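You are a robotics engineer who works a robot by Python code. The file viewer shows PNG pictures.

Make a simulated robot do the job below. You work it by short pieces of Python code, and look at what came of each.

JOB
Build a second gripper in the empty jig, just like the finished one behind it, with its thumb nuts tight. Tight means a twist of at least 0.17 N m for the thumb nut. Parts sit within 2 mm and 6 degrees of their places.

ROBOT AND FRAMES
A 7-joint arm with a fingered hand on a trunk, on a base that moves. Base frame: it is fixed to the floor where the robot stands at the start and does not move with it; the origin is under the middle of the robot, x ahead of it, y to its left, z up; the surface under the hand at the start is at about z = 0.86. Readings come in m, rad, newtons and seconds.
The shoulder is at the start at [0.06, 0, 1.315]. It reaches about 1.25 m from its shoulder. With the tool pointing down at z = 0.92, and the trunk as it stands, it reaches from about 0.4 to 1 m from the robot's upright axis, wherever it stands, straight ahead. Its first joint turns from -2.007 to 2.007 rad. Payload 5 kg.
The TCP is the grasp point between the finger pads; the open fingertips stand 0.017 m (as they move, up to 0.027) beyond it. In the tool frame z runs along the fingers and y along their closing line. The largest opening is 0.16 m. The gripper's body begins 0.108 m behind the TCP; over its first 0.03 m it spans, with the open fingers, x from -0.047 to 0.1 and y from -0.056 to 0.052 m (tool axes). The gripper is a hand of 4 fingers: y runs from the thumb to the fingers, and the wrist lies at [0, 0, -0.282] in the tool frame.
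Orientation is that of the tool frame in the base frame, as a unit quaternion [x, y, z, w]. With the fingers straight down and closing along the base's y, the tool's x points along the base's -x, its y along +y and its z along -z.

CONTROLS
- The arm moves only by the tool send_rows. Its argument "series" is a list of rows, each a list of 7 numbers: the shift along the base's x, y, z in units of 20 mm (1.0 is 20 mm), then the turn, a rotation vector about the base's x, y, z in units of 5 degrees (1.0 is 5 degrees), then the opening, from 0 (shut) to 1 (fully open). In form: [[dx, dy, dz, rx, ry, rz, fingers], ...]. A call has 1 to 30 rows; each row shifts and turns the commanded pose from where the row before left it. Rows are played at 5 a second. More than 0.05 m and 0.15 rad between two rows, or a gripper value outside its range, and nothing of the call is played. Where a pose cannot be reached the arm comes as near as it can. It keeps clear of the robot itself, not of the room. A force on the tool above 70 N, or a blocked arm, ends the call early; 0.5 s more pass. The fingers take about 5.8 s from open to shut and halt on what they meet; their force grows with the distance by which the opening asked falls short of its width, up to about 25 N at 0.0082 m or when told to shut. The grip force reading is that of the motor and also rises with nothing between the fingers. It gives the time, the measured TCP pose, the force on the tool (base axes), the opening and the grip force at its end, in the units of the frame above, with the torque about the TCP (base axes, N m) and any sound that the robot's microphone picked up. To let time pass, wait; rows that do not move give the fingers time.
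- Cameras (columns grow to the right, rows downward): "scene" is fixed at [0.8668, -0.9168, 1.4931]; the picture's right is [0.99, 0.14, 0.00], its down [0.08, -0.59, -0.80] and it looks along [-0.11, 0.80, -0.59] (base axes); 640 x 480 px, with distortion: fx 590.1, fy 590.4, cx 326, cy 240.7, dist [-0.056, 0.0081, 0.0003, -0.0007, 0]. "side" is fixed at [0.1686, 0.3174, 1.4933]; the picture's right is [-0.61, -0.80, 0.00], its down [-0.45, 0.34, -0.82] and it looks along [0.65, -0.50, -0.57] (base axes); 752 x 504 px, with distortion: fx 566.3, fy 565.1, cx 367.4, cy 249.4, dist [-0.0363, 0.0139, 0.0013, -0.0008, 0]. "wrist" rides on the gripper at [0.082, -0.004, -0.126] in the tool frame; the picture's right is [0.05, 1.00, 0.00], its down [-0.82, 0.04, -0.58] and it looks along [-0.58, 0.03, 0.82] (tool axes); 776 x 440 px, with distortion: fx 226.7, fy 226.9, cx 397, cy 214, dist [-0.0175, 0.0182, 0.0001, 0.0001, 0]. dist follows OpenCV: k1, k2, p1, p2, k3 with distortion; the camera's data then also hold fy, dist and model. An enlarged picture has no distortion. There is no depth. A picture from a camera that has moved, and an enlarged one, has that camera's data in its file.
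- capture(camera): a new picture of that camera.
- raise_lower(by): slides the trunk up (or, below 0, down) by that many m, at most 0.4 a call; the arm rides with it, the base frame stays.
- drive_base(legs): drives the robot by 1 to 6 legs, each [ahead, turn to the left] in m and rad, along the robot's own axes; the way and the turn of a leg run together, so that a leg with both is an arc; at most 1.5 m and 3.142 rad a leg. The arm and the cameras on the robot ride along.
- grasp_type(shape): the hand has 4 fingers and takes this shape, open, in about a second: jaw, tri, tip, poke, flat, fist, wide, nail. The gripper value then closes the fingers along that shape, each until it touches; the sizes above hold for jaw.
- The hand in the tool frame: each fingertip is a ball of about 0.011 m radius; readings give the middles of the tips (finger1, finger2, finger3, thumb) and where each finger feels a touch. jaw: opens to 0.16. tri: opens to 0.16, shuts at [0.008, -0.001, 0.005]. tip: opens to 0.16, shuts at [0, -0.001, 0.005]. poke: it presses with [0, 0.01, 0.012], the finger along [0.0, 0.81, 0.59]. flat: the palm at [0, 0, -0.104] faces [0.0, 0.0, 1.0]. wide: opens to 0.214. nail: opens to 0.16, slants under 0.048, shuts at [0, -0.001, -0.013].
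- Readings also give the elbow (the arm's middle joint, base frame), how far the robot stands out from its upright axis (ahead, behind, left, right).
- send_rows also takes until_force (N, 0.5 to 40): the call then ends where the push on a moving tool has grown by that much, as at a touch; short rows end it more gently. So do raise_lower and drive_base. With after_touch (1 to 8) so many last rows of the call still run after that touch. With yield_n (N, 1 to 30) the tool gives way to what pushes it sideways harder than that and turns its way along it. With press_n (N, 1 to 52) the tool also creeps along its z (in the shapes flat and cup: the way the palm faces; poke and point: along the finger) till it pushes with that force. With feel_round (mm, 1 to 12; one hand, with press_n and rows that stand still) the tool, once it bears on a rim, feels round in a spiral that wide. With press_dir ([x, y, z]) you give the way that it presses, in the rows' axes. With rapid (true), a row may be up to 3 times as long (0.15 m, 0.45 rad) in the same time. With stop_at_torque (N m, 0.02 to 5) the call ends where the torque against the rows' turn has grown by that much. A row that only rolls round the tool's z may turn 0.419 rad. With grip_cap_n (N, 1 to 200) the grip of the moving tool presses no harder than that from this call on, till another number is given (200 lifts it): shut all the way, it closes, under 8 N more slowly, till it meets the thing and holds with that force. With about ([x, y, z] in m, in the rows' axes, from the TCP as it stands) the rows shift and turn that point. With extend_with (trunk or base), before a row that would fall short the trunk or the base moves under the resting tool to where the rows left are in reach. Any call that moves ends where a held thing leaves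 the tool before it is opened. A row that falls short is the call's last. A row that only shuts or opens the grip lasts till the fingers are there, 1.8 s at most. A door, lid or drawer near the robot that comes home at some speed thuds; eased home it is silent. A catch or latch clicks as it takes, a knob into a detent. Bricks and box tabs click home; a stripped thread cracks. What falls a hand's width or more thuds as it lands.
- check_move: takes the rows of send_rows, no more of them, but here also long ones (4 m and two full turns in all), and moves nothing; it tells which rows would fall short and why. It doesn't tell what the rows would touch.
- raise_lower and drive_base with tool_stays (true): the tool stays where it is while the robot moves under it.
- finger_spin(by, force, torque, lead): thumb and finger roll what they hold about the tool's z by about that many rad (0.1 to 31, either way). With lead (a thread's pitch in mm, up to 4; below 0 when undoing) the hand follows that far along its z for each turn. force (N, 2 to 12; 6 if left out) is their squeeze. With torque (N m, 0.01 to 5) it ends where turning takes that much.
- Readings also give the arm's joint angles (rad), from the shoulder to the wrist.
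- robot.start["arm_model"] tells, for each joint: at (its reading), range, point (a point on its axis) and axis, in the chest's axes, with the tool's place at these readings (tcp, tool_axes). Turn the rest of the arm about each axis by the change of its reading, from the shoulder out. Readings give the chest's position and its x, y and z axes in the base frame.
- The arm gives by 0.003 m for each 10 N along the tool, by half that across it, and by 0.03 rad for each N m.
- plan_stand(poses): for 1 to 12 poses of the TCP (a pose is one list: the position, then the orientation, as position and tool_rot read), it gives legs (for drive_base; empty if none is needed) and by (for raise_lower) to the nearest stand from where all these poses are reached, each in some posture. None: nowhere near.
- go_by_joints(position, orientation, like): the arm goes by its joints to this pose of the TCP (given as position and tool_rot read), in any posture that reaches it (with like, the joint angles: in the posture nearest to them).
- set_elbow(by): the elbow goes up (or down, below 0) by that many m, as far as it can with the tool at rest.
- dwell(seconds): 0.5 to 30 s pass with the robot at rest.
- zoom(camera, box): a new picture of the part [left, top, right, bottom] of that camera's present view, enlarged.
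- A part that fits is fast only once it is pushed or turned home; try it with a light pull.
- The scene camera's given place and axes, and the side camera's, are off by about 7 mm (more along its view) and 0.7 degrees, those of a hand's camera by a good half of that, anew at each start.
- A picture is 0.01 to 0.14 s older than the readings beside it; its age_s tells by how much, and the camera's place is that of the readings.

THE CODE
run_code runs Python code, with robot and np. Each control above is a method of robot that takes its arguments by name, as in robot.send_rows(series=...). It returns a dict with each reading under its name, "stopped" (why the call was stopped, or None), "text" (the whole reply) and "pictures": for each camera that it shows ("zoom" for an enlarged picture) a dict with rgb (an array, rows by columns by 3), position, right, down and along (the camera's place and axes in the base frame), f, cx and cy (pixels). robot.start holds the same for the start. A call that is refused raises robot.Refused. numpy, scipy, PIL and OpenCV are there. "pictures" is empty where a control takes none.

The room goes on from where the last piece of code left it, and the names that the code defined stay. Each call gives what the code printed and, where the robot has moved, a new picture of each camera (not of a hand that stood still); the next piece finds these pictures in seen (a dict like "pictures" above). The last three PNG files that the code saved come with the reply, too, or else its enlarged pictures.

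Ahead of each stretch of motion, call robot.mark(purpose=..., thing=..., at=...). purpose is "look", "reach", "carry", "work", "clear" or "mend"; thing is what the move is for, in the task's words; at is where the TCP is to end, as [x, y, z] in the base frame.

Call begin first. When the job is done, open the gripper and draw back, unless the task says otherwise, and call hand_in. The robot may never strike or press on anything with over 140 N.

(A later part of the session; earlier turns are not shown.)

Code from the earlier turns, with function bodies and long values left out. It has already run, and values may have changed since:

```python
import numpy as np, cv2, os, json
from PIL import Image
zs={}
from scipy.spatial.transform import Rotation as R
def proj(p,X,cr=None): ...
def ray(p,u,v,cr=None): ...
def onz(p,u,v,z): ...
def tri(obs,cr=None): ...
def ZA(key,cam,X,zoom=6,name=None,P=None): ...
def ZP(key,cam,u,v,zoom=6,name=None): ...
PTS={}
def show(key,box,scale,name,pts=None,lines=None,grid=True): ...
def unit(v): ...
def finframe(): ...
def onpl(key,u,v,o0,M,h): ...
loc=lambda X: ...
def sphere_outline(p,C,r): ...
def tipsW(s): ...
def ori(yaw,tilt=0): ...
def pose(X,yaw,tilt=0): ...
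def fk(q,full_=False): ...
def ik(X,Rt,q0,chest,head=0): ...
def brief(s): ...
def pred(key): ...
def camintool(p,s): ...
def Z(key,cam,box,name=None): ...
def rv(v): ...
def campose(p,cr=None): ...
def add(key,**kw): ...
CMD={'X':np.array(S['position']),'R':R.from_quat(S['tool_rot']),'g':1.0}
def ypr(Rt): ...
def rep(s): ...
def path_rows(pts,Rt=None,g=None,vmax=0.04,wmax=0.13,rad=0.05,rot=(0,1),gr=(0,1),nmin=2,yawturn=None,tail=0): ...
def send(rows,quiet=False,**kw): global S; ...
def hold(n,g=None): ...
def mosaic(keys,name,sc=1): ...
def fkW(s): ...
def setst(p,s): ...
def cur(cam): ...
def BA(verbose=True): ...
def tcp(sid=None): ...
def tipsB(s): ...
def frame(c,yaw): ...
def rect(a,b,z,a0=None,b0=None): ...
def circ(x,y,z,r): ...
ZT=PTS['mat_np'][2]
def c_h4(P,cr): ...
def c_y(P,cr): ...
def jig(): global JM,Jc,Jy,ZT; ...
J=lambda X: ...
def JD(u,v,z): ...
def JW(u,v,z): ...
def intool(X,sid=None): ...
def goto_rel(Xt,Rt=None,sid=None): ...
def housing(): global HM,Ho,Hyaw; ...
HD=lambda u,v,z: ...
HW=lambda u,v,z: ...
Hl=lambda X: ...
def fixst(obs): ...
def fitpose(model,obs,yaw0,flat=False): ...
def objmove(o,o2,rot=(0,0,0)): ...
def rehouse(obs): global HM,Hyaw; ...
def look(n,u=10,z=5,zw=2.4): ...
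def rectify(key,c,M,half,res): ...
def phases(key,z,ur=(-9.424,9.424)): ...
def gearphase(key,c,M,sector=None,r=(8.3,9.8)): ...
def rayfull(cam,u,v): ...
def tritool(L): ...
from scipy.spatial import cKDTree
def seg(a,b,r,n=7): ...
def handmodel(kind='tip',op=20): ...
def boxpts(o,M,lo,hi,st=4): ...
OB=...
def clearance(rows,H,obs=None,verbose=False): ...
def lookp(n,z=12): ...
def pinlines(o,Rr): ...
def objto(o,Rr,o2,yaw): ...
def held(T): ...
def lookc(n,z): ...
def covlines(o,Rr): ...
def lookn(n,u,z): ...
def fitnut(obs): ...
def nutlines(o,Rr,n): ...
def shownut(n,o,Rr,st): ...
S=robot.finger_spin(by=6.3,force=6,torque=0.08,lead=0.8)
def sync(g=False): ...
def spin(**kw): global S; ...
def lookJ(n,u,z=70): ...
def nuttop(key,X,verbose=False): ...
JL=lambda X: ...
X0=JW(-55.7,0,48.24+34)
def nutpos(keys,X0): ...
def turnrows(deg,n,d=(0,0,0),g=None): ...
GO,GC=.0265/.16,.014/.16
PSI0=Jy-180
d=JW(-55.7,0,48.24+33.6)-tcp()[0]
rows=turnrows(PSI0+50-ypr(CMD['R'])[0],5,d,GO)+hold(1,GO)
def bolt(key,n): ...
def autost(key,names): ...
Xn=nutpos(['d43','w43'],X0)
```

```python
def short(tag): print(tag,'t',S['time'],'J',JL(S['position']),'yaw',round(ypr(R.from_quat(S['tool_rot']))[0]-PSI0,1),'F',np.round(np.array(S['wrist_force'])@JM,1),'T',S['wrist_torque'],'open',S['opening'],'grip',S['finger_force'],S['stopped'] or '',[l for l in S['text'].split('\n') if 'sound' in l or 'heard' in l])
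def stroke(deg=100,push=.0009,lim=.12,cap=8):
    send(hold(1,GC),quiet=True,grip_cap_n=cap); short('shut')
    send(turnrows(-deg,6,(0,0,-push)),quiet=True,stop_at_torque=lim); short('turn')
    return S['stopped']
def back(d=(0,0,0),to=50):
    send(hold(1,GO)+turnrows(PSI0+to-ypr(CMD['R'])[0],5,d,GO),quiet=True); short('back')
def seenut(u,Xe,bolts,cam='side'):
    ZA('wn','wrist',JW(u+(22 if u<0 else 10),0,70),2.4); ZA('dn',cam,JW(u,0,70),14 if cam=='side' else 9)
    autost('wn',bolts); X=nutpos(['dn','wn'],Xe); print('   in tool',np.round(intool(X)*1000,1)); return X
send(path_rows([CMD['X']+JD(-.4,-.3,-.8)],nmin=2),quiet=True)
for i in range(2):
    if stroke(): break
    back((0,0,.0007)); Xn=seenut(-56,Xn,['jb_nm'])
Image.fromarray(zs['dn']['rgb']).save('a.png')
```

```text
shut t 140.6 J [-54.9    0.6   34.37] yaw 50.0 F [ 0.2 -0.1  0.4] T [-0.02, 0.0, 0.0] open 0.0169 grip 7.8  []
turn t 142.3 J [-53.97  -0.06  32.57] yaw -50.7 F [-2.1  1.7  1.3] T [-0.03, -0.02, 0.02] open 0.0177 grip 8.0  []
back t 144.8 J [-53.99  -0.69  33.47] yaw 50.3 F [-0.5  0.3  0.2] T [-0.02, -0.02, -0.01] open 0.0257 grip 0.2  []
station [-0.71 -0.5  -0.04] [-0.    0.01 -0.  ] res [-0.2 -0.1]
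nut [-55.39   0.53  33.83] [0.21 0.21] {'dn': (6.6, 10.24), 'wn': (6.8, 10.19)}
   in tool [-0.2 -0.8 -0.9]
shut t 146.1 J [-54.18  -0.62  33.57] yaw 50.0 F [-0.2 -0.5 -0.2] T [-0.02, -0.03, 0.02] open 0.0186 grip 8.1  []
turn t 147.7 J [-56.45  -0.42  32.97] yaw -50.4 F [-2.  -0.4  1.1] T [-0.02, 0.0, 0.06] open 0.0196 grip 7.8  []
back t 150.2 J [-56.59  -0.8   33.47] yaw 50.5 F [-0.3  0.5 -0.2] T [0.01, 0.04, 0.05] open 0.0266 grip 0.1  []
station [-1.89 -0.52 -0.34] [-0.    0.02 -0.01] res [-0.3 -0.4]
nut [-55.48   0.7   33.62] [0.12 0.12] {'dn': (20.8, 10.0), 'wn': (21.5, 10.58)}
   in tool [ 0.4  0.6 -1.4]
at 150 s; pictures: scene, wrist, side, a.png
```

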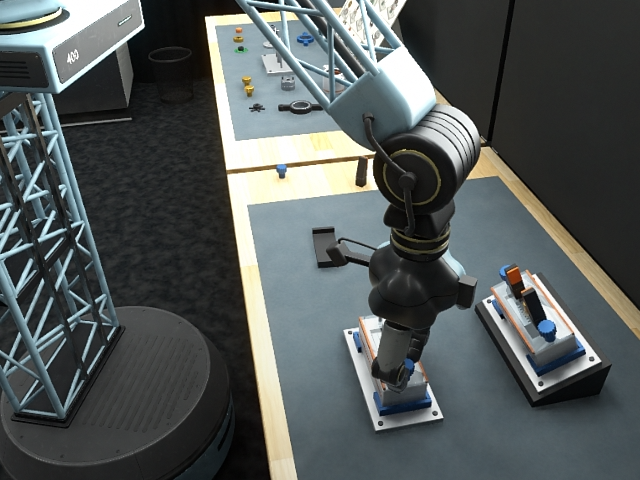

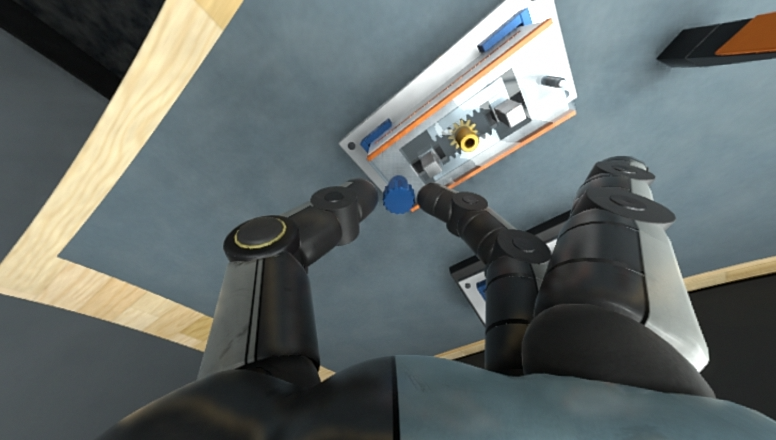

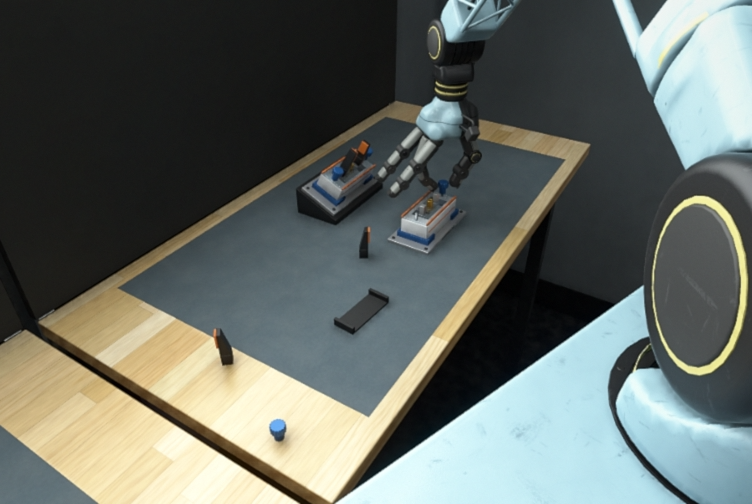

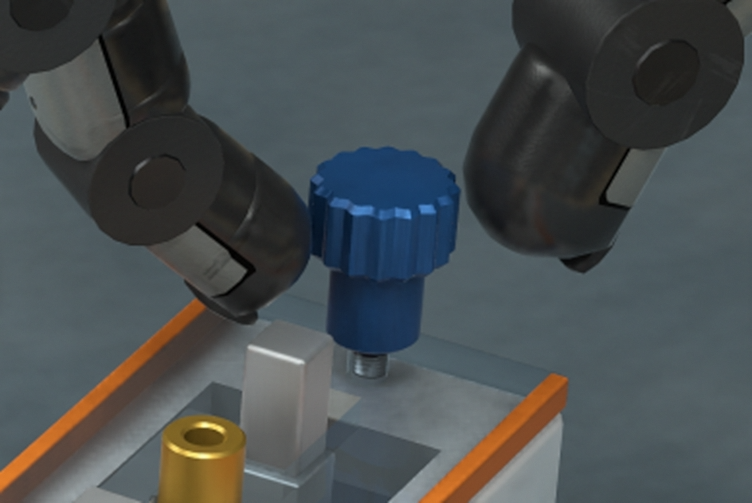

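```python
def run_nut(u,n,bolts,zstop=31.0,cam='side',to=50,deg=100):
    global Xn
    for i in range(n):
        e=Xn-tcp()[0]-tcp()[1].apply([0,-.0003,0]); c=np.clip(e*[.6,.6,.6],-.001,.001)
        if stroke(deg=deg,push=.0005): return 'stopped'
        back(np.array([0,0,.0003])+c,to=to); Xn=seenut(u,Xn-[0,0,.0002],bolts,cam)
        if JL(Xn)[2]<zstop or np.linalg.norm(intool(Xn))>.003: return 'check'
print(run_nut(-56,6,['jb_nm']))
Image.fromarray(zs['dn']['rgb']).save('a.png'); Image.fromarray(zs['wn']['rgb']).save('b.png')
```

```text
shut t 151.5 J [-56.55  -0.39  33.07] yaw 50.0 F [ 0.1 -1.5 -0.2] T [0.04, 0.0, -0.03] open 0.0192 grip 8.3  []
turn t 153.3 J [-56.5    0.02  32.87] yaw -50.2 F [-3.   0.2  0.1] T [-0.02, 0.0, 0.02] open 0.0186 grip 7.6  []
back t 155.8 J [-54.77  -0.19  34.97] yaw 50.3 F [ 0.5 -0.3 -0.4] T [0.02, 0.05, 0.0] open 0.0262 grip 0.1  []
station [-0.96 -0.3  -0.16] [-0.    0.01 -0.  ] res [-0.2 -0.2]
nut [-55.36   0.29  33.48] [0.05 0.05] {'dn': (10.4, 10.12), 'wn': (11.5, 9.62)}
   in tool [-0.6 -0.4  0.5]
shut t 157.1 J [-54.64  -0.13  34.67] yaw 49.7 F [0.4 0.  0.6] T [0.04, 0.04, -0.02] open 0.0186 grip 8.3  []
turn t 158.8 J [-55.45  -0.58  34.17] yaw -50.6 F [-1.7 -2.1  0.2] T [-0.04, -0.05, 0.0] open 0.0174 grip 8.2  []
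back t 161.3 J [-56.12  -0.97  34.27] yaw 50.5 F [ 0.4 -0.   0.6] T [-0.01, 0.04, -0.01] open 0.0271 grip 0.1  []
station [-1.53  0.22 -0.46] [ 0.    0.01 -0.01] res [-0.1 -0.4]
nut [-55.6    0.57  33.11] [0.12 0.12] {'dn': (2.4, 10.13), 'wn': (3.6, 10.29)}
   in tool [ 0.4 -1.1 -0.2]
shut t 162.6 J [-56.17  -0.53  33.77] yaw 50.1 F [-0.2 -0.2 -0.1] T [0.03, -0.03, -0.01] open 0.0187 grip 8.3  []
turn t 164.3 J [-55.1    0.36  32.17] yaw -50.4 F [-2.   0.4 -0.3] T [-0.05, 0.0, 0.02] open 0.0184 grip 7.8  []
back t 167.1 J [-54.92  -0.88  32.87] yaw 49.9 F [-0.3  0.9 -0.9] T [0.0, 0.02, -0.02] open 0.0259 grip 0.0  []
station [-0.39 -0.51  0.05] [-0.  0. -0.] res [-0.2 -0. ]
nut [-55.5   -0.66  32.81] [0.01 0.01] {'dn': (15.6, 9.86), 'wn': (15.9, 10.0)}
   in tool [-0.5  0.8 -0.1]
shut t 168.6 J [-54.86   1.01  32.07] yaw 49.7 F [ 1.5 -1.7 -0.2] T [0.02, -0.03, 0.01] open 0.0198 grip 7.2  []
turn t 170.3 J [-55.1    1.21  32.17] yaw -50.6 F [-1.6  0.   0.1] T [-0.01, 0.01, 0.05] open 0.0197 grip 8.6  []
back t 172.6 J [-55.2   -0.78  33.07] yaw 49.7 F [ 0.2 -0.2 -0.7] T [0.03, -0.03, 0.01] open 0.0269 grip 0.0  []
station [ 0.3  -0.61  0.26] [-0.01 -0.    0.  ] res [-0.1  0.1]
nut [-55.77  -0.06  32.45] [0.24 0.24] {'dn': (7.7, 10.17), 'wn': (7.9, 10.16)}
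   in tool [ 0.6 -0.3 -0. ]
shut t 173.9 J [-53.39  -1.66  32.37] yaw 49.6 F [0.7 0.1 0.1] T [0.01, 0.02, 0.0] open 0.0201 grip 7.9  []
turn t 175.6 J [-55.75  -1.11  33.67] yaw -50.7 F [-1.8 -0.2 -0.1] T [0.01, -0.01, 0.01] open 0.0189 grip 7.6  []
back t 178.1 J [-53.73  -0.26  32.57] yaw 50.2 F [-0.9  0.1  0.7] T [-0.02, -0.02, 0.0] open 0.0259 grip 0.1  []
station [-0.43 -0.78  0.12] [-0.01  0.    0.  ] res [-0.2 -0. ]
nut [-55.43  -0.3   32.36] [0.3 0.3] {'dn': (20.4, 10.03), 'wn': (20.1, 9.72)}
   in tool [-0.6  0.1 -0.5]
shut t 179.2 J [-53.61   0.34  33.27] yaw 49.9 F [1.2 0.7 0.2] T [-0.01, 0.01, 0.04] open 0.0189 grip 7.8  []
turn t 180.9 J [-54.07  -0.02  33.17] yaw -50.7 F [-2.1 -0.9 -0.5] T [-0.03, -0.03, 0.02] open 0.0184 grip 8.0  []
back t 183.4 J [-54.33  -0.46  33.07] yaw 49.7 F [-0.1 -0.5 -0.5] T [-0.01, 0.02, -0.01] open 0.0265 grip 0.0  []
station [-0.15 -0.6   0.14] [-0.01  0.    0.  ] res [-0.2  0. ]
nut [-55.68   0.48  32.19] [0.05 0.05] {'dn': (11.2, 10.11), 'wn': (12.1, 10.07)}
   in tool [0.8 0.  0.9]
None
at 183 s; pictures: scene, wrist, side, a.png, b.png
```

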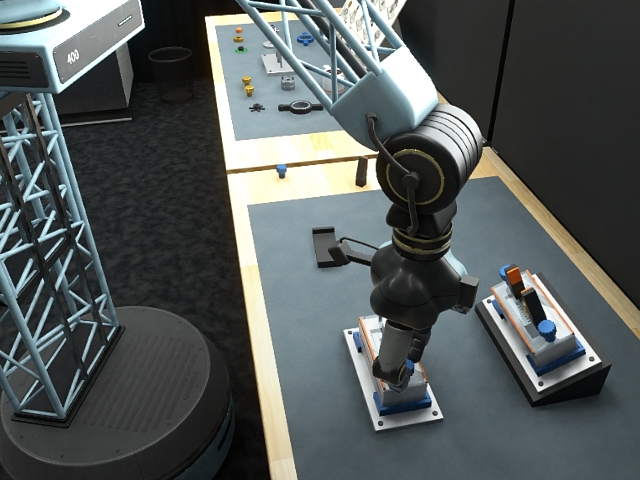

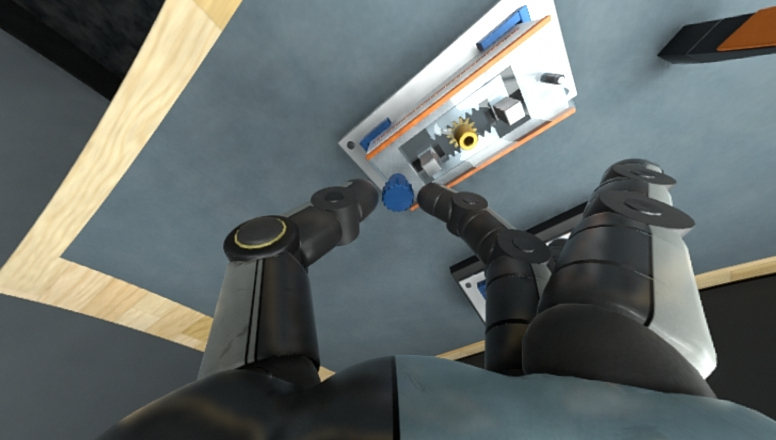

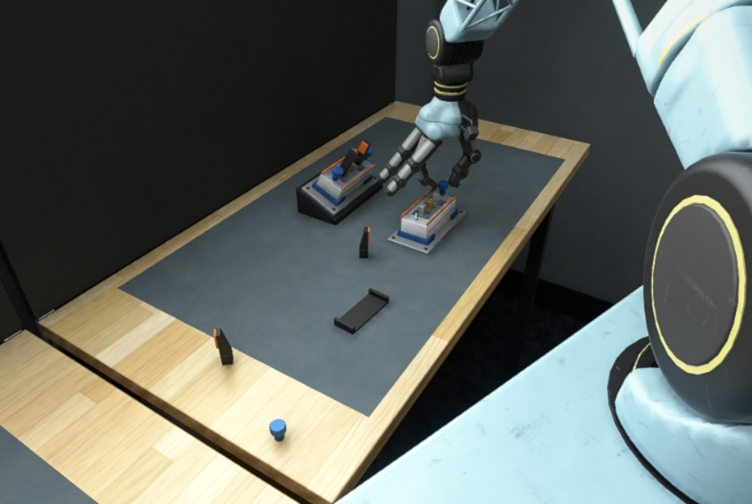

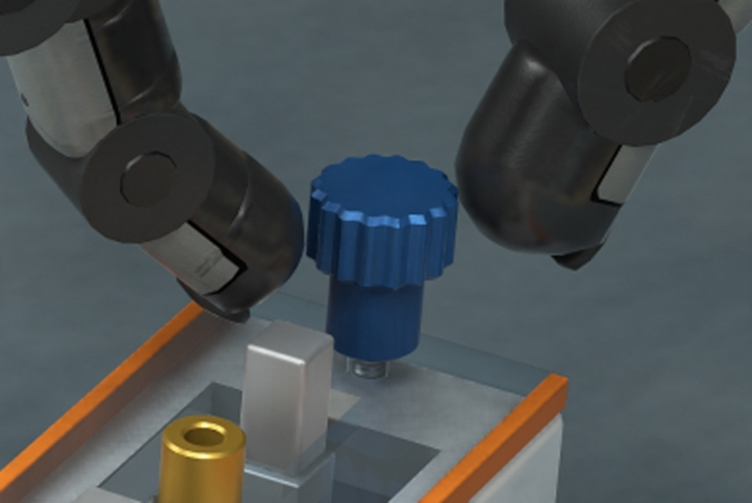

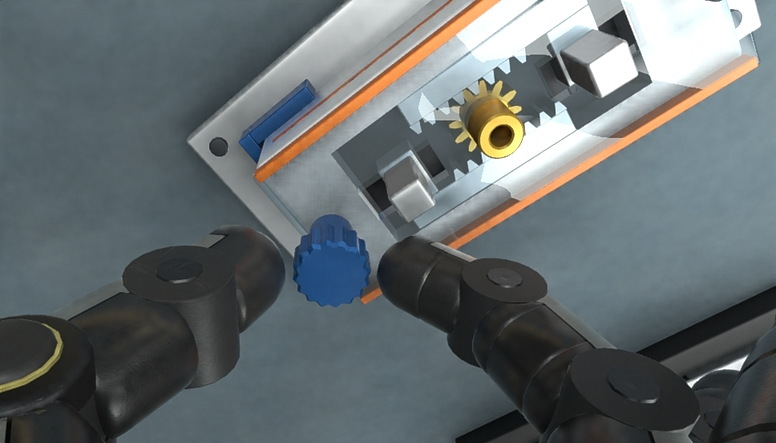

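```python
print(run_nut(-56,6,['jb_nm'],zstop=30.95))
Image.fromarray(zs['dn']['rgb']).save('a.png'); Image.fromarray(zs['wn']['rgb']).save('b.png')
```

```text
shut t 184.7 J [-54.02  -0.47  32.77] yaw 49.6 F [-0.9  0.2 -0.2] T [-0.01, 0.0, -0.01] open 0.0175 grip 8.3  []
turn t 186.4 J [-55.73  -0.48  32.47] yaw -50.9 F [-2.  -0.   0.5] T [-0.07, -0.01, 0.02] open 0.0181 grip 7.8  []
back t 188.9 J [-53.34  -0.93  32.97] yaw 50.2 F [ 0.6 -0.1 -0.2] T [-0.03, 0.02, 0.0] open 0.0261 grip 0.0  []
station [-0.85 -0.2  -0.16] [-0.    0.01 -0.  ] res [-0.1 -0.2]
nut [-55.45  -0.59  31.97] [0.06 0.06] {'dn': (1.7, 10.1), 'wn': (2.1, 10.3)}
   in tool [-1.3 -0.8 -0. ]
shut t 190.1 J [-53.5   -0.23  31.67] yaw 50.0 F [-0.4 -0.  -0.4] T [0.03, 0.02, 0.02] open 0.0181 grip 8.0  []
turn t 191.9 J [-54.1   -0.12  32.47] yaw -50.7 F [-2.8 -1.2  0.2] T [-0.04, -0.04, 0.06] open 0.0169 grip 8.0  []
back t 194.5 J [-54.91   0.29  32.17] yaw 50.0 F [-0.9  0.2 -0.3] T [-0.04, -0.03, 0.0] open 0.0261 grip 0.2  []
station [ 0.02 -0.02  0.01] [-0. -0.  0.] res [-0.  0.]
nut [-55.67   0.36  31.79] [0.07 0.07] {'dn': (14.5, 10.07), 'wn': (15.3, 9.8)}
   in tool [ 0.2 -0.3 -0.3]
shut t 195.8 J [-55.39   0.14  30.67] yaw 49.9 F [-1.6  0.2  0. ] T [-0.01, -0.02, -0.03] open 0.0198 grip 8.3  []
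turn t 197.5 J [-55.02   0.01  30.67] yaw -50.5 F [-2.2  0.3  0.8] T [-0.02, -0.04, 0.02] open 0.0192 grip 7.8  []
back t 200.0 J [-54.91  -0.57  32.37] yaw 50.2 F [-0.3  0.7 -0.2] T [0.0, 0.0, 0.02] open 0.0266 grip 0.0  []
station [ 0.01  0.32 -0.1 ] [ 0. -0. -0.] res [ 0.1 -0. ]
nut [-55.3   -0.49  31.59] [0.16 0.16] {'dn': (5.2, 10.1), 'wn': (5.9, 10.15)}
   in tool [-0.2 -0.4 -0. ]
shut t 201.1 J [-54.78  -0.51  31.87] yaw 49.7 F [-0.4  0.5  1.1] T [0.03, -0.01, -0.01] open 0.0195 grip 8.3  []
turn t 202.8 J [-54.55  -0.17  31.87] yaw -50.8 F [-1.1 -1.4  0.7] T [-0.04, -0.05, 0.02] open 0.0181 grip 8.0  []
back t 205.3 J [-55.28  -0.43  32.87] yaw 49.9 F [ 0.7 -0.8 -0.2] T [0.0, 0.04, -0.01] open 0.0267 grip 0.1  []
station [-0.78 -0.47 -0.06] [-0.    0.01 -0.  ] res [-0.2 -0.2]
nut [-55.34  -0.43  31.41] [0.02 0.02] {'dn': (19.1, 10.01), 'wn': (19.1, 9.82)}
   in tool [-0.5  0.2  0.7]
shut t 207.1 J [-55.08  -0.18  32.37] yaw 49.5 F [-0.2 -0.   0.3] T [0.01, 0.01, 0.0] open 0.0194 grip 8.4  []
turn t 208.8 J [-54.71  -0.32  32.37] yaw -50.6 F [-2.8 -0.  -0.4] T [0.0, -0.01, 0.03] open 0.019 grip 7.6  []
back t 211.2 J [-53.87   0.22  31.67] yaw 49.7 F [ 0.7 -0.6 -0.8] T [-0.06, 0.0, 0.02] open 0.0277 grip 0.1  []
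station [ 0.16 -0.42  0.17] [-0. -0.  0.] res [-0.1  0.1]
nut [-56.08  -0.83  30.71] [0.04 0.04] {'dn': (9.5, 10.15), 'wn': (10.0, 9.91)}
   in tool [-1.5 -0.4  1.1]
check
at 211 s; pictures: scene, wrist, side, a.png, b.png
```

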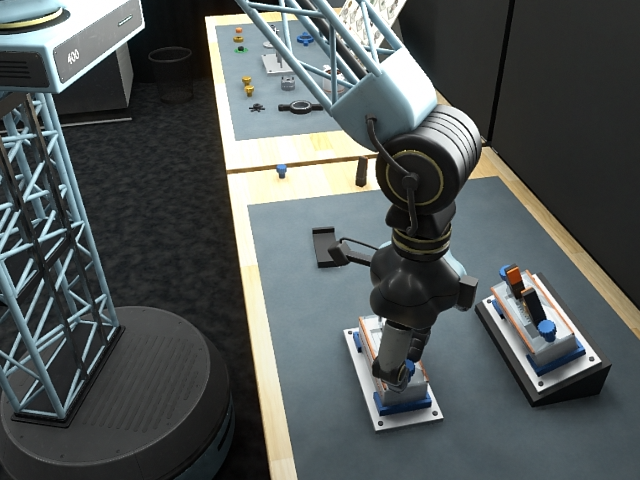

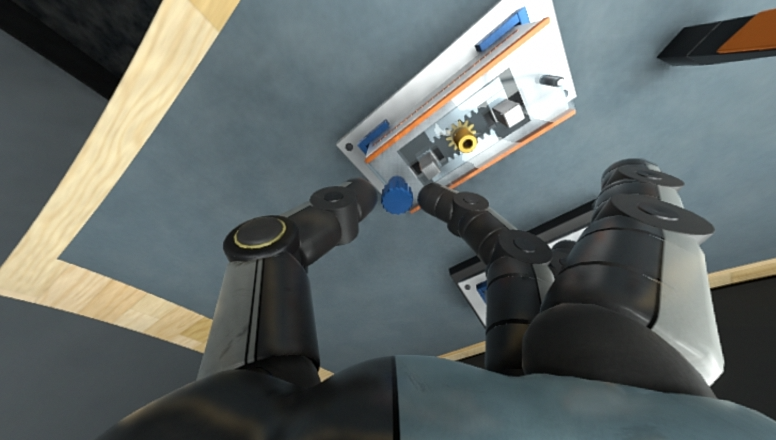

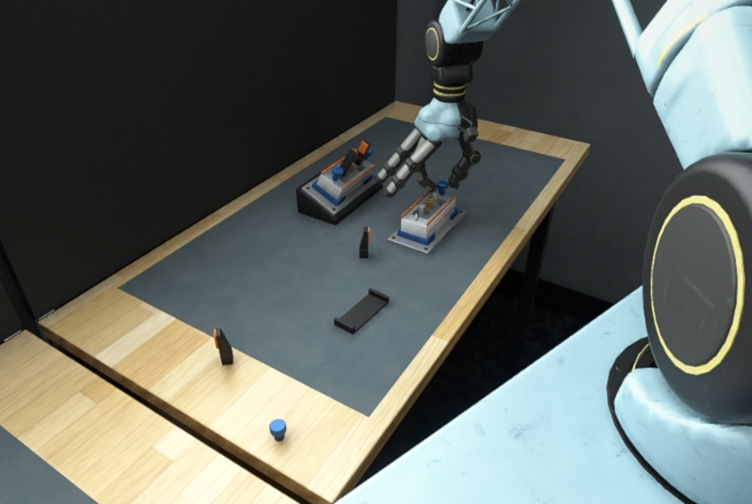

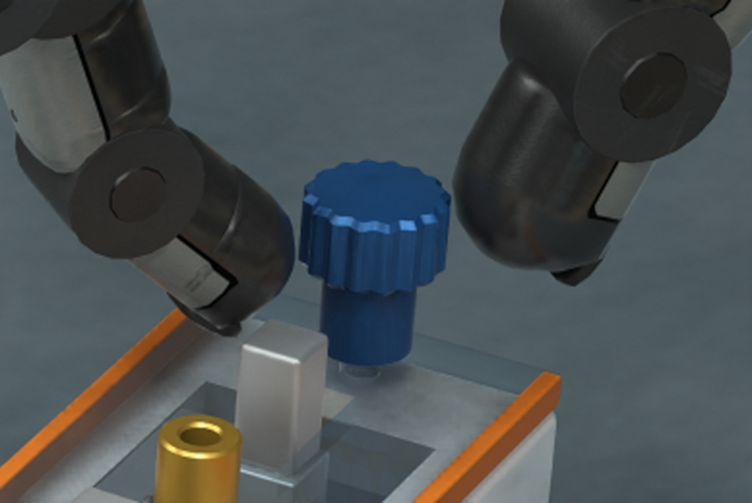

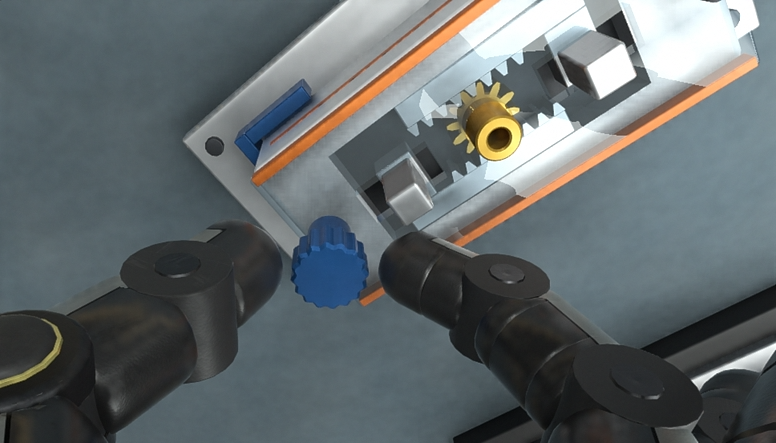

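```python
GT=.008/.16
def firm(e_tool,deg=100,lim=.13,n=16):
    send(path_rows([CMD['X']+tcp()[1].apply(np.array(e_tool)/1000)],nmin=1)+hold(1,GT),quiet=True,grip_cap_n=20); short('shut')
    send(turnrows(-deg,n,(0,0,-.0002)),quiet=True,stop_at_torque=lim); short('turn'); return S['stopped']
st=firm([-1.0,-.1,1.2]); print(S['text'])
```

```text
shut t 212.7 J [-55.3   -1.06  30.57] yaw 49.6 F [-1.  -0.1 -0.3] T [0.01, -0.02, 0.01] open 0.0191 grip 19.5  []
turn t 216.3 J [-55.4   -2.2   29.77] yaw -50.5 F [-3.   1.6  0.1] T [0.0, -0.01, 0.03] open 0.0186 grip 20.3  []
time: 216.3
position: [0.8884, -0.4298, 0.9386]
tool_rot: [0.867, 0.498, 0.001, 0.0]
wrist_force: [-0.5, -3.4, 0.1]
wrist_torque: [0.0, -0.01, 0.03]
opening: 0.0186
finger_force: 20.3
shape: tip
fingertips: [[0.0302, 0.0939, 0.0043], [-0.0003, 0.0181, 0.0059], [-0.0304, 0.0936, 0.0036], [-0.0004, -0.0218, 0.0037]]
touch: [-, [0.0009, 0.0095, 0.0053], -, [0.0005, -0.0116, 0.0031]]
joint angles: [0.504, 1.065, -0.098, 1.306, 0.126, 0.775, -0.112]
elbow: [0.5993, -0.2213, 1.5202]
joints allow a turn about the tool's z of: [3.665, -3.491]
trunk travel left (down, up): [-0.67, 0.32]
robot x, y, heading: [0.1427, -0.0011, -0.0]
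stands out: [0.859, 0.31, 0.35, 0.522]
chest position: [0.1397, -0.0006, 1.3157]
chest axes: [[1.0, 0.0028, -0.0002], [-0.0028, 1.0, 0.0003], [0.0002, -0.0003, 1.0]]
at 216 s; pictures: scene, wrist, side
```

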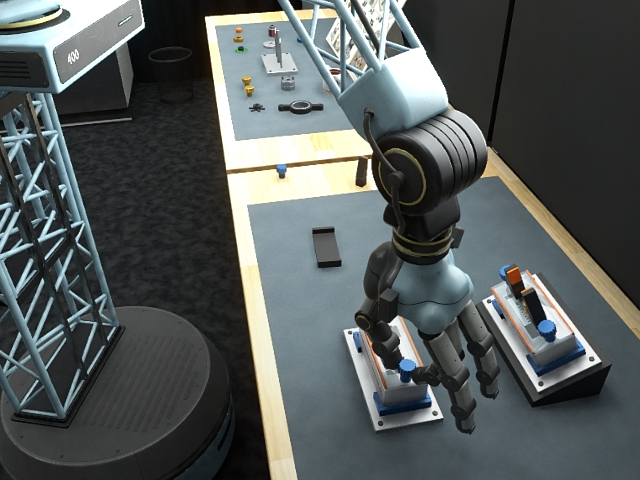

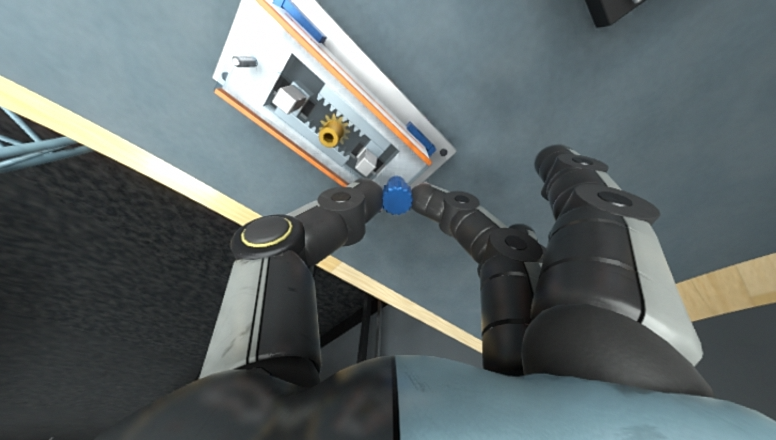

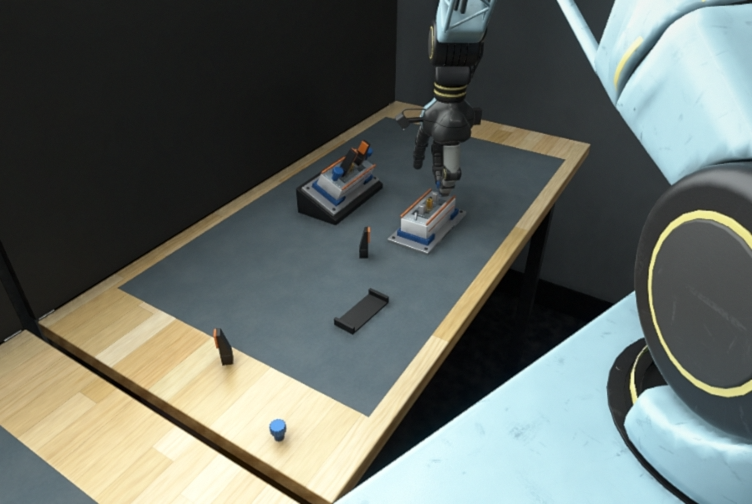

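```python
ZA('s44','scene',JW(-56,0,65),14,'a')
back(JD(-.3,.6,0)); Xn=seenut(-56,JW(-55.7,0,48.24+30.9),['jb_nm']); Image.fromarray(zs['dn']['rgb']).save('b.png')
e=intool(Xn)*1000-[0,-.3,-.7]
st=firm(np.clip(e*.6,-1,1))
```

```text
back t 218.7 J [-55.23  -1.73  29.97] yaw 49.7 F [-0.1  0.6  0. ] T [-0.04, 0.02, 0.0] open 0.0264 grip 0.1  []
station [-0.15 -0.   -0.04] [ 0.  0. -0.] res [-0. -0.]
nut [-55.73  -0.69  30.77] [0.13 0.13] {'dn': (2.8, 10.04), 'wn': (3.1, 9.95)}
   in tool [ 0.4 -0.1 -0.8]
shut t 220.3 J [-54.76  -1.9   29.77] yaw 49.9 F [-0.9  0.5 -0.1] T [0.04, 0.0, 0.0] open 0.0163 grip 20.2  []
turn t 222.8 J [-55.61  -1.91  29.67] yaw -1.1 F [-0.9  1.8  0. ] T [0.03, -0.02, 0.14] open 0.0165 grip 19.9 stopped in row 9: the torque grew by the amount asked; the commanded pose is now the measured one []
at 223 s; pictures: scene, wrist, side, a.png, b.png
```

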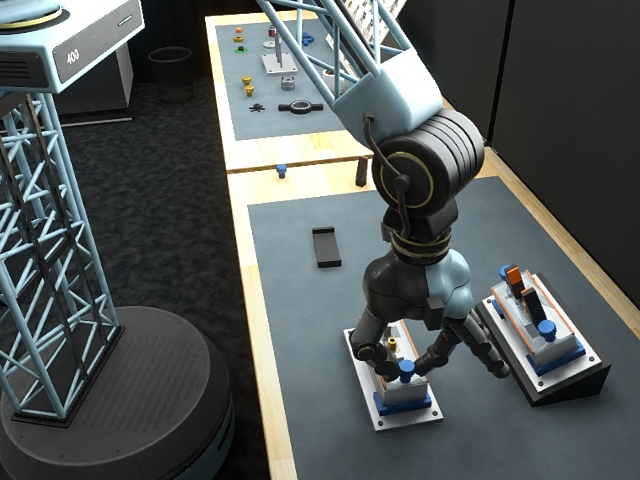

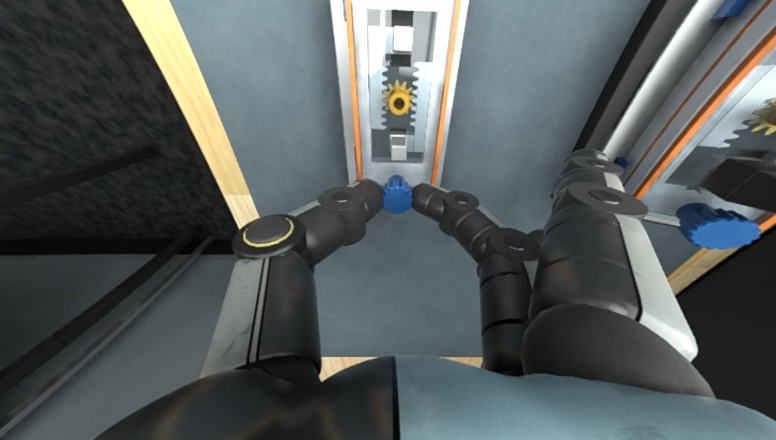

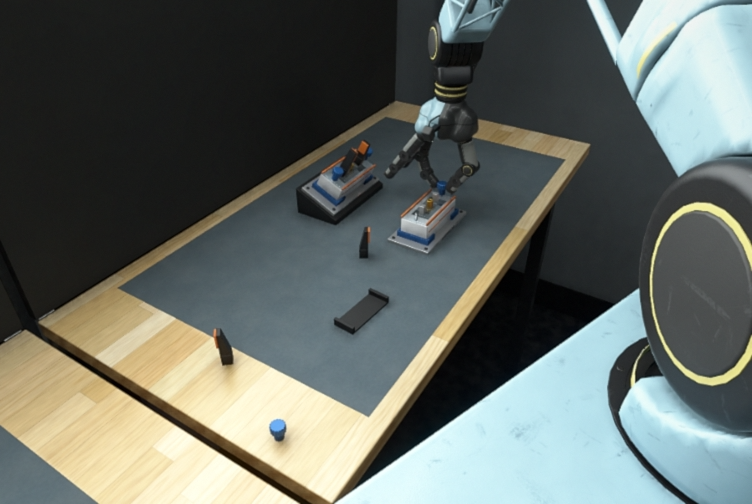

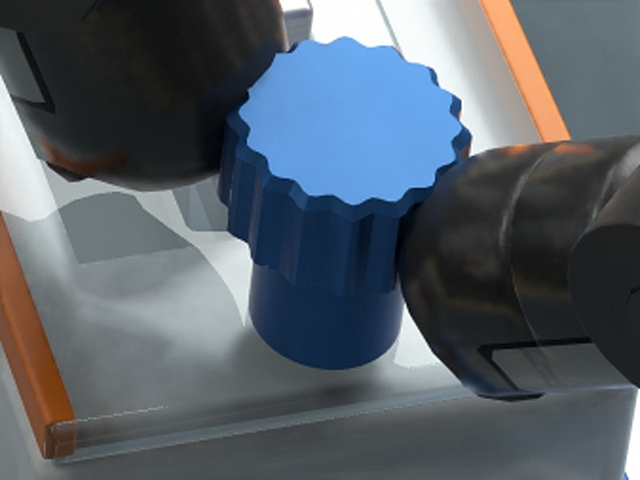

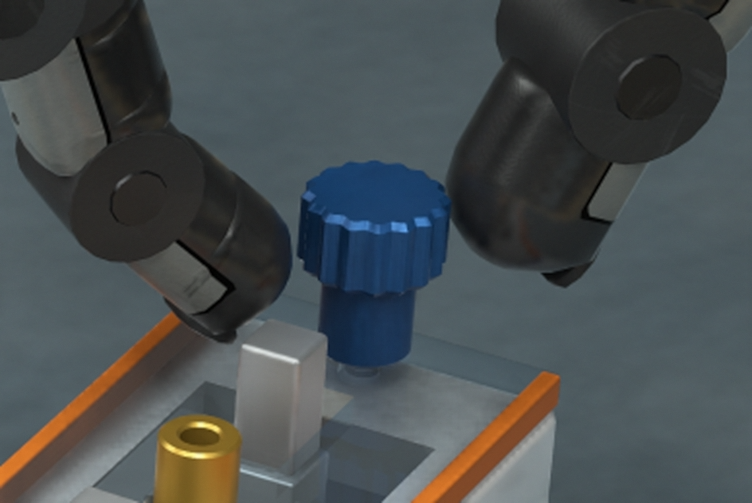

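```python
def nphase(u):
    ZA('sp','scene',JW(u,0,70),9); return nuttop('sp',JW(u,-.3,48.24+30.8))[1:]
def tighten(u,target=.24,step=4,maxn=6,lo=-50):
    print('start',nphase(u))
    for i in range(maxn):
        if ypr(CMD['R'])[0]-PSI0-step<lo: return 'end of stroke'
        send(turnrows(-step,2),quiet=True); short('step'); print('    phase',nphase(u))
        if S['wrist_torque'][2]>=target: return 'reached'
print(tighten(-55.7,maxn=4))
```

```text
start (np.float64(2.6), np.float64(16.23))
step t 223.5 J [-55.64  -1.68  29.97] yaw -5.1 F [-2.7  0.9  0.3] T [0.0, -0.01, 0.21] open 0.0165 grip 19.5  []
    phase (np.float64(2.4), np.float64(16.24))
step t 224.1 J [-54.83  -1.23  31.37] yaw -8.9 F [-1.5  0.9  0. ] T [0.0, 0.02, 0.2] open 0.0165 grip 20.3  []
    phase (np.float64(1.2), np.float64(15.98))
step t 224.7 J [-54.37  -2.58  30.27] yaw -12.9 F [-2.3  2.8 -0.1] T [0.02, 0.03, 0.22] open 0.0165 grip 20.2  []
    phase (np.float64(1.0), np.float64(16.11))
step t 225.4 J [-54.45  -2.23  30.37] yaw -16.7 F [-2.1  1.2 -0.3] T [0.01, -0.04, 0.23] open 0.0165 grip 20.3  []
    phase (np.float64(19.2), np.float64(16.34))
None
at 225 s; pictures: scene, wrist, side, 378_zoom.png, 380_zoom.png, 382_zoom.png
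```

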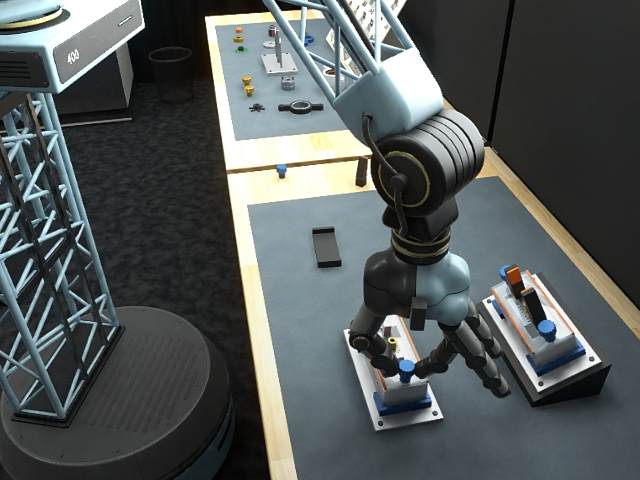

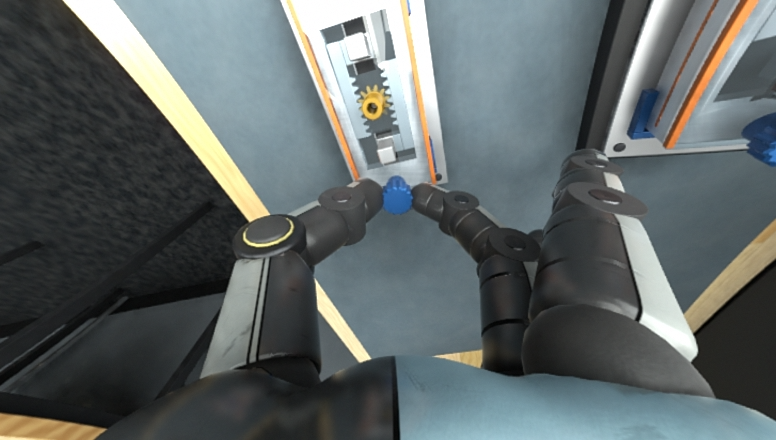

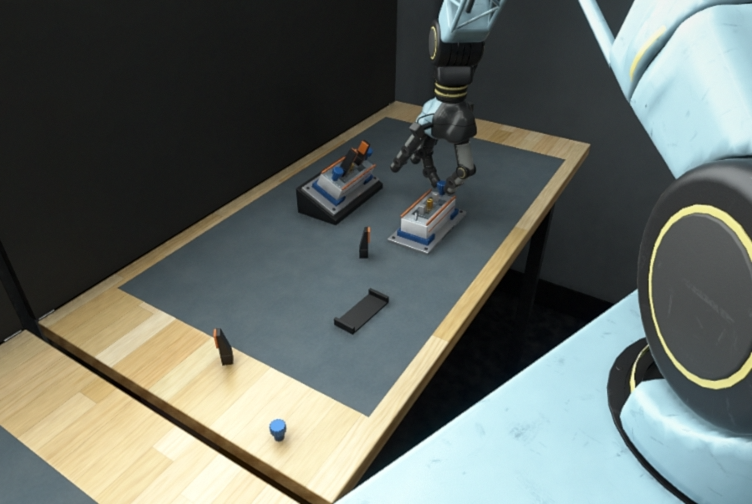

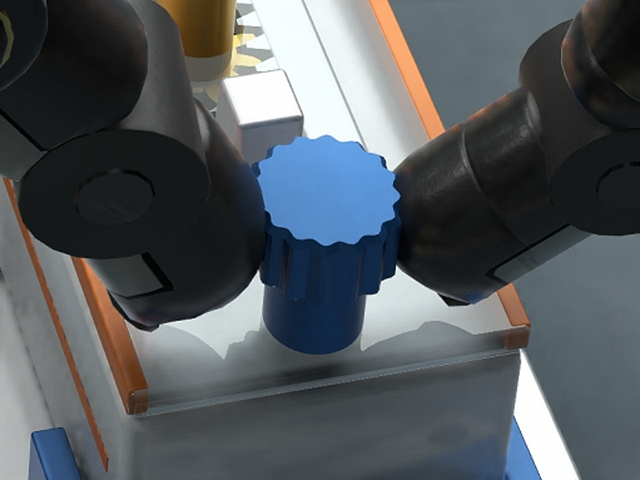

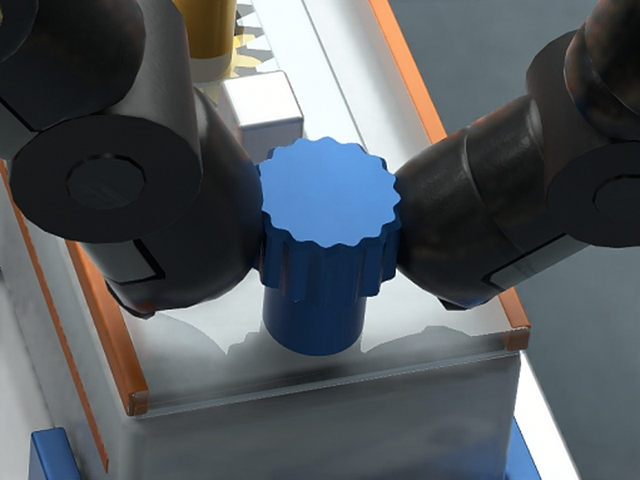

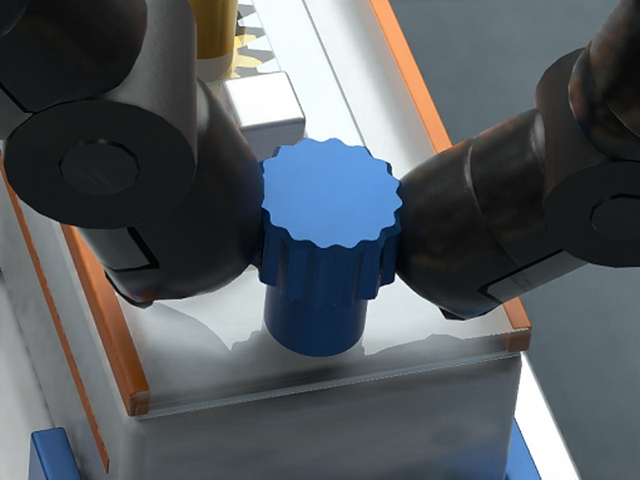

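```python
send(turnrows(-4,2,g=0.0),quiet=True,grip_cap_n=25); short('step'); print(nphase(-55.7))
if S['wrist_torque'][2]<.27: print(tighten(-55.7,target=.25,maxn=1))
T=[]
for i in range(3): S=robot.dwell(seconds=.5); T.append(S['wrist_torque'][2])
print(T); print(S['text'])
```

```text
step t 226.2 J [-54.36  -2.26  30.47] yaw -20.6 F [-1.5  1.8  0.2] T [0.0, -0.01, 0.24] open 0.0165 grip 25.6  []
(np.float64(15.9), np.float64(16.03))
start (np.float64(15.9), np.float64(16.02))
step t 226.9 J [-54.62  -2.38  30.27] yaw -24.8 F [ 0.7  2.6 -0.1] T [0.03, 0.04, 0.29] open 0.0165 grip 24.5  []
    phase (np.float64(12.5), np.float64(16.23))
reached
[0.28, 0.27, 0.27]
time: 228.4
position: [0.8885, -0.4289, 0.9391]
tool_rot: [0.734, 0.679, 0.007, -0.001]
wrist_force: [-1.7, -0.9, -0.2]
mean force: [-2.33, -0.25, -0.09]
wrist_torque: [0.0, -0.01, 0.27]
opening: 0.0165
finger_force: 25.0
shape: tip
fingertips: [[0.03, 0.108, -0.0025], [-0.0001, 0.0177, 0.0059], [-0.0303, 0.1079, -0.0014], [-0.0003, -0.0213, 0.0037]]
touch: [-, [-0.0002, 0.0104, 0.0063], -, [-0.0003, -0.0114, 0.0042]]
joint angles: [0.571, 1.063, 0.009, 1.306, 0.005, 0.771, -0.489]
elbow: [0.5909, -0.2454, 1.5222]
trunk travel left (down, up): [-0.67, 0.32]
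robot x, y, heading: [0.1427, -0.0011, -0.0]
stands out: [0.872, 0.31, 0.35, 0.5]
chest position: [0.1395, -0.0005, 1.3157]
chest axes: [[1.0, 0.0028, 0.0], [-0.0028, 1.0, 0.0002], [0.0, -0.0002, 1.0]]
at 228 s; pictures: scene, wrist, side, 385_zoom.png, 386_zoom.png, 388_zoom.png
```

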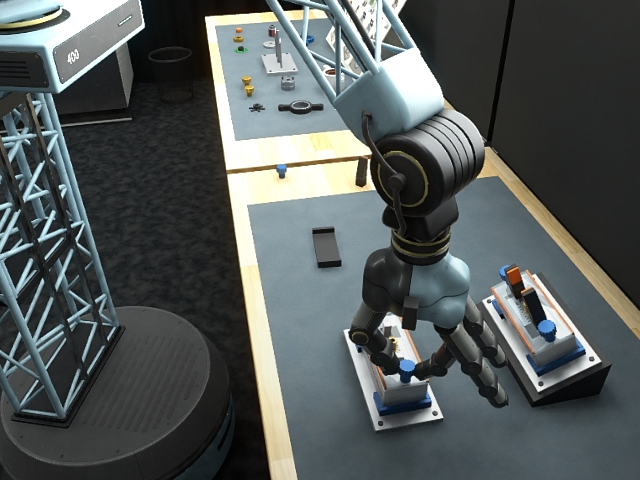

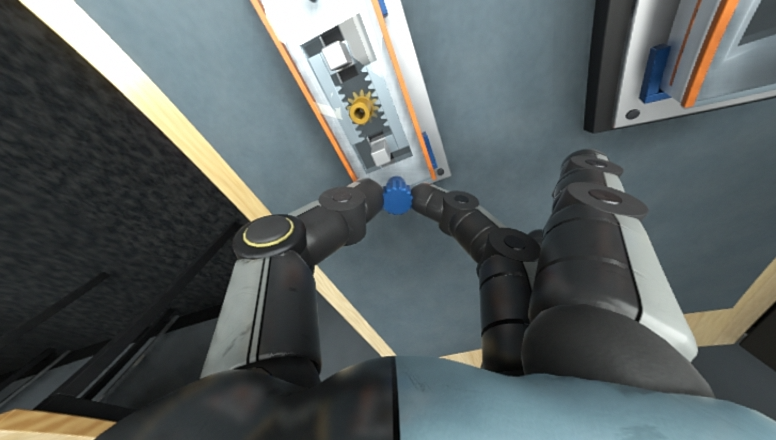

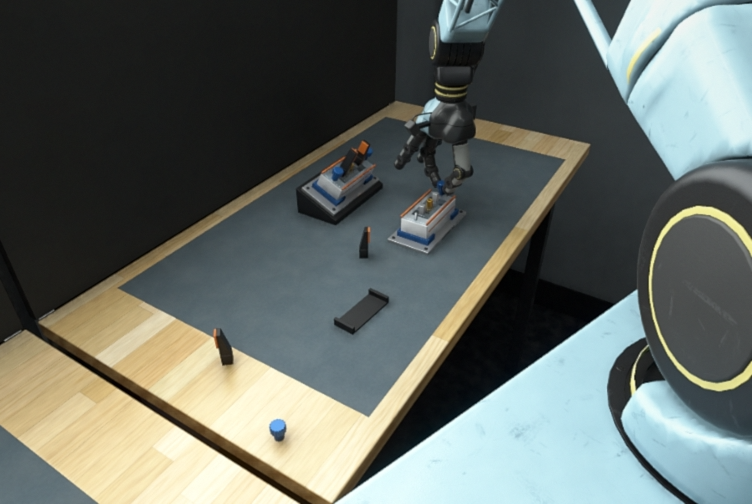

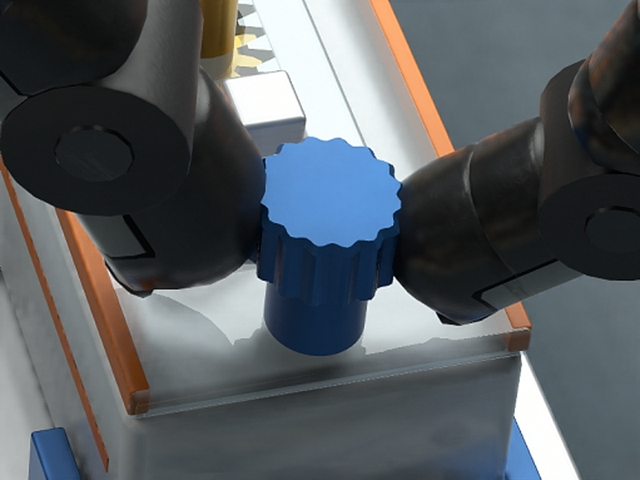

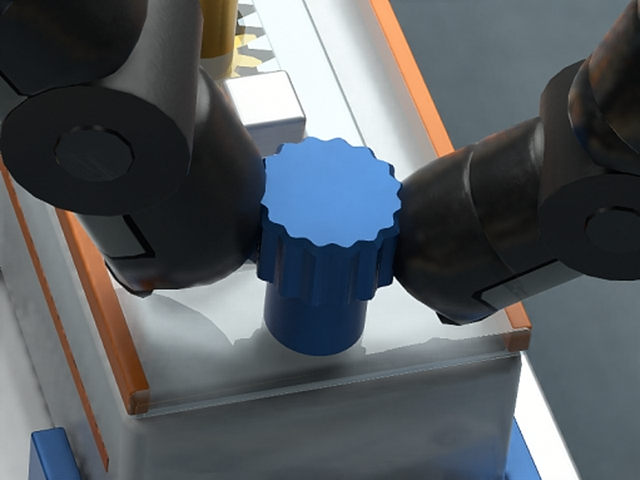

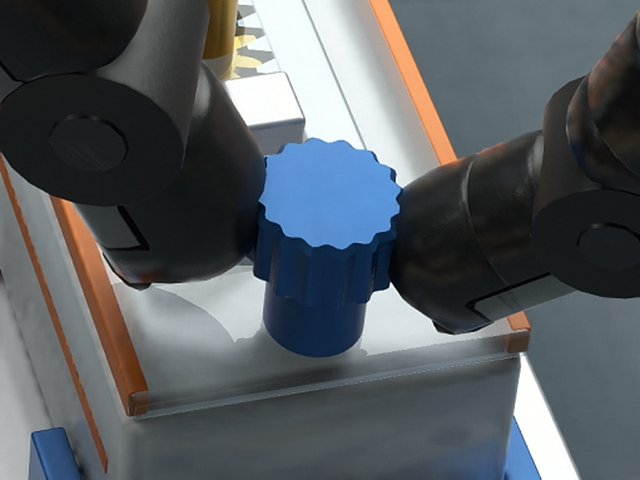

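```python
OB['f1']=boxpts([.7768,.1173,ZT],R.from_euler('z',48,degrees=True).as_matrix(),(-9,-9,0),(12,9,62))
OB['work']=np.vstack([boxpts(JW(0,0,48.24),JM,(-65,-29,-40),(65,29,5))]+[boxpts(JW(0,0,48.24),JM,(u-w,-w,0),(u+w,w,h),2) for u,w,h in [(29,5,19.6),(-28,5,19.6),(0,6,18),(-56,9,31)]])
trees={k:cKDTree(OB[k]) for k in OB}; Hm=handmodel('tip',24)
for a in (-60,-55,-50,20,25,30,35,40,50):
    C=JW(55.9,0,48.24+30)+ori(PSI0+a).apply(Hm[:,:3]); print(a,{k:round((trees[k].query(C)[0]-Hm[:,3]).min()*1000,1) for k in ('finished','f2','work')})
Rg=ori(PSI0+27); G=np.array([*PTS['n1'][:2],ZT+.0248])-Rg.apply([0,-.0003,0]); X=CMD['X'].copy(); T_=G+[0,0,.025]
g0=CMD['g']; CMD['g']=.028/.16
rows=path_rows([[X[0],X[1],.985],[T_[0]+.008,T_[1]-.018,.985],T_],Rg,g=.036/.16,rot=(.25,.85),rad=.03,tail=1); CMD['g']=g0
print(len(rows),robot.check_move(series=rows+[[0,0,-1.25,0,0,0,.2]])['text']); clearance(rows,handmodel('tip',30))
```

```text
-60 {'finished': np.float64(68.0), 'f2': np.float64(79.0), 'work': np.float64(-3.9)}
-55 {'finished': np.float64(60.7), 'f2': np.float64(81.1), 'work': np.float64(-2.2)}
-50 {'finished': np.float64(53.9), 'f2': np.float64(83.3), 'work': np.float64(-0.4)}
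20 {'finished': np.float64(31.9), 'f2': np.float64(24.8), 'work': np.float64(7.1)}
25 {'finished': np.float64(35.9), 'f2': np.float64(16.9), 'work': np.float64(7.0)}
30 {'finished': np.float64(42.5), 'f2': np.float64(9.5), 'work': np.float64(6.2)}
35 {'finished': np.float64(51.0), 'f2': np.float64(3.7), 'work': np.float64(4.4)}
40 {'finished': np.float64(60.7), 'f2': np.float64(0.8), 'work': np.float64(2.6)}
50 {'finished': np.float64(81.2), 'f2': np.float64(4.4), 'work': np.float64(-0.9)}
21 every row is in reach
fingertips at the last pose, as now bent (base frame): [[0.663, 0.225, 0.888], [0.623, 0.138, 0.88], [0.706, 0.184, 0.888], [0.597, 0.11, 0.882]]
finished [ 32  33  20  22  27  33  57  72 101 136 180 228 274 317 361 404 445 473 478 477 477]
f2 [169 182 160 131 100  70  50  49  48  53  82 124 169 216 262 307 345 365 364 363 363]
work [  0   9  26  41  40  50  63  70  97 135 178 223 270 314 350 386 422 446 449 448 448]
f1 [457 462 435 401 368 337 306 279 246 200 155 113  80  67  62  56  60  69  71  75  76]
table [ 65  82 102 107 107 107 107 107 107 107 107 107 107 107 107 107 103  71  45  32  32]
at 228 s; pictures: scene, wrist, side
```

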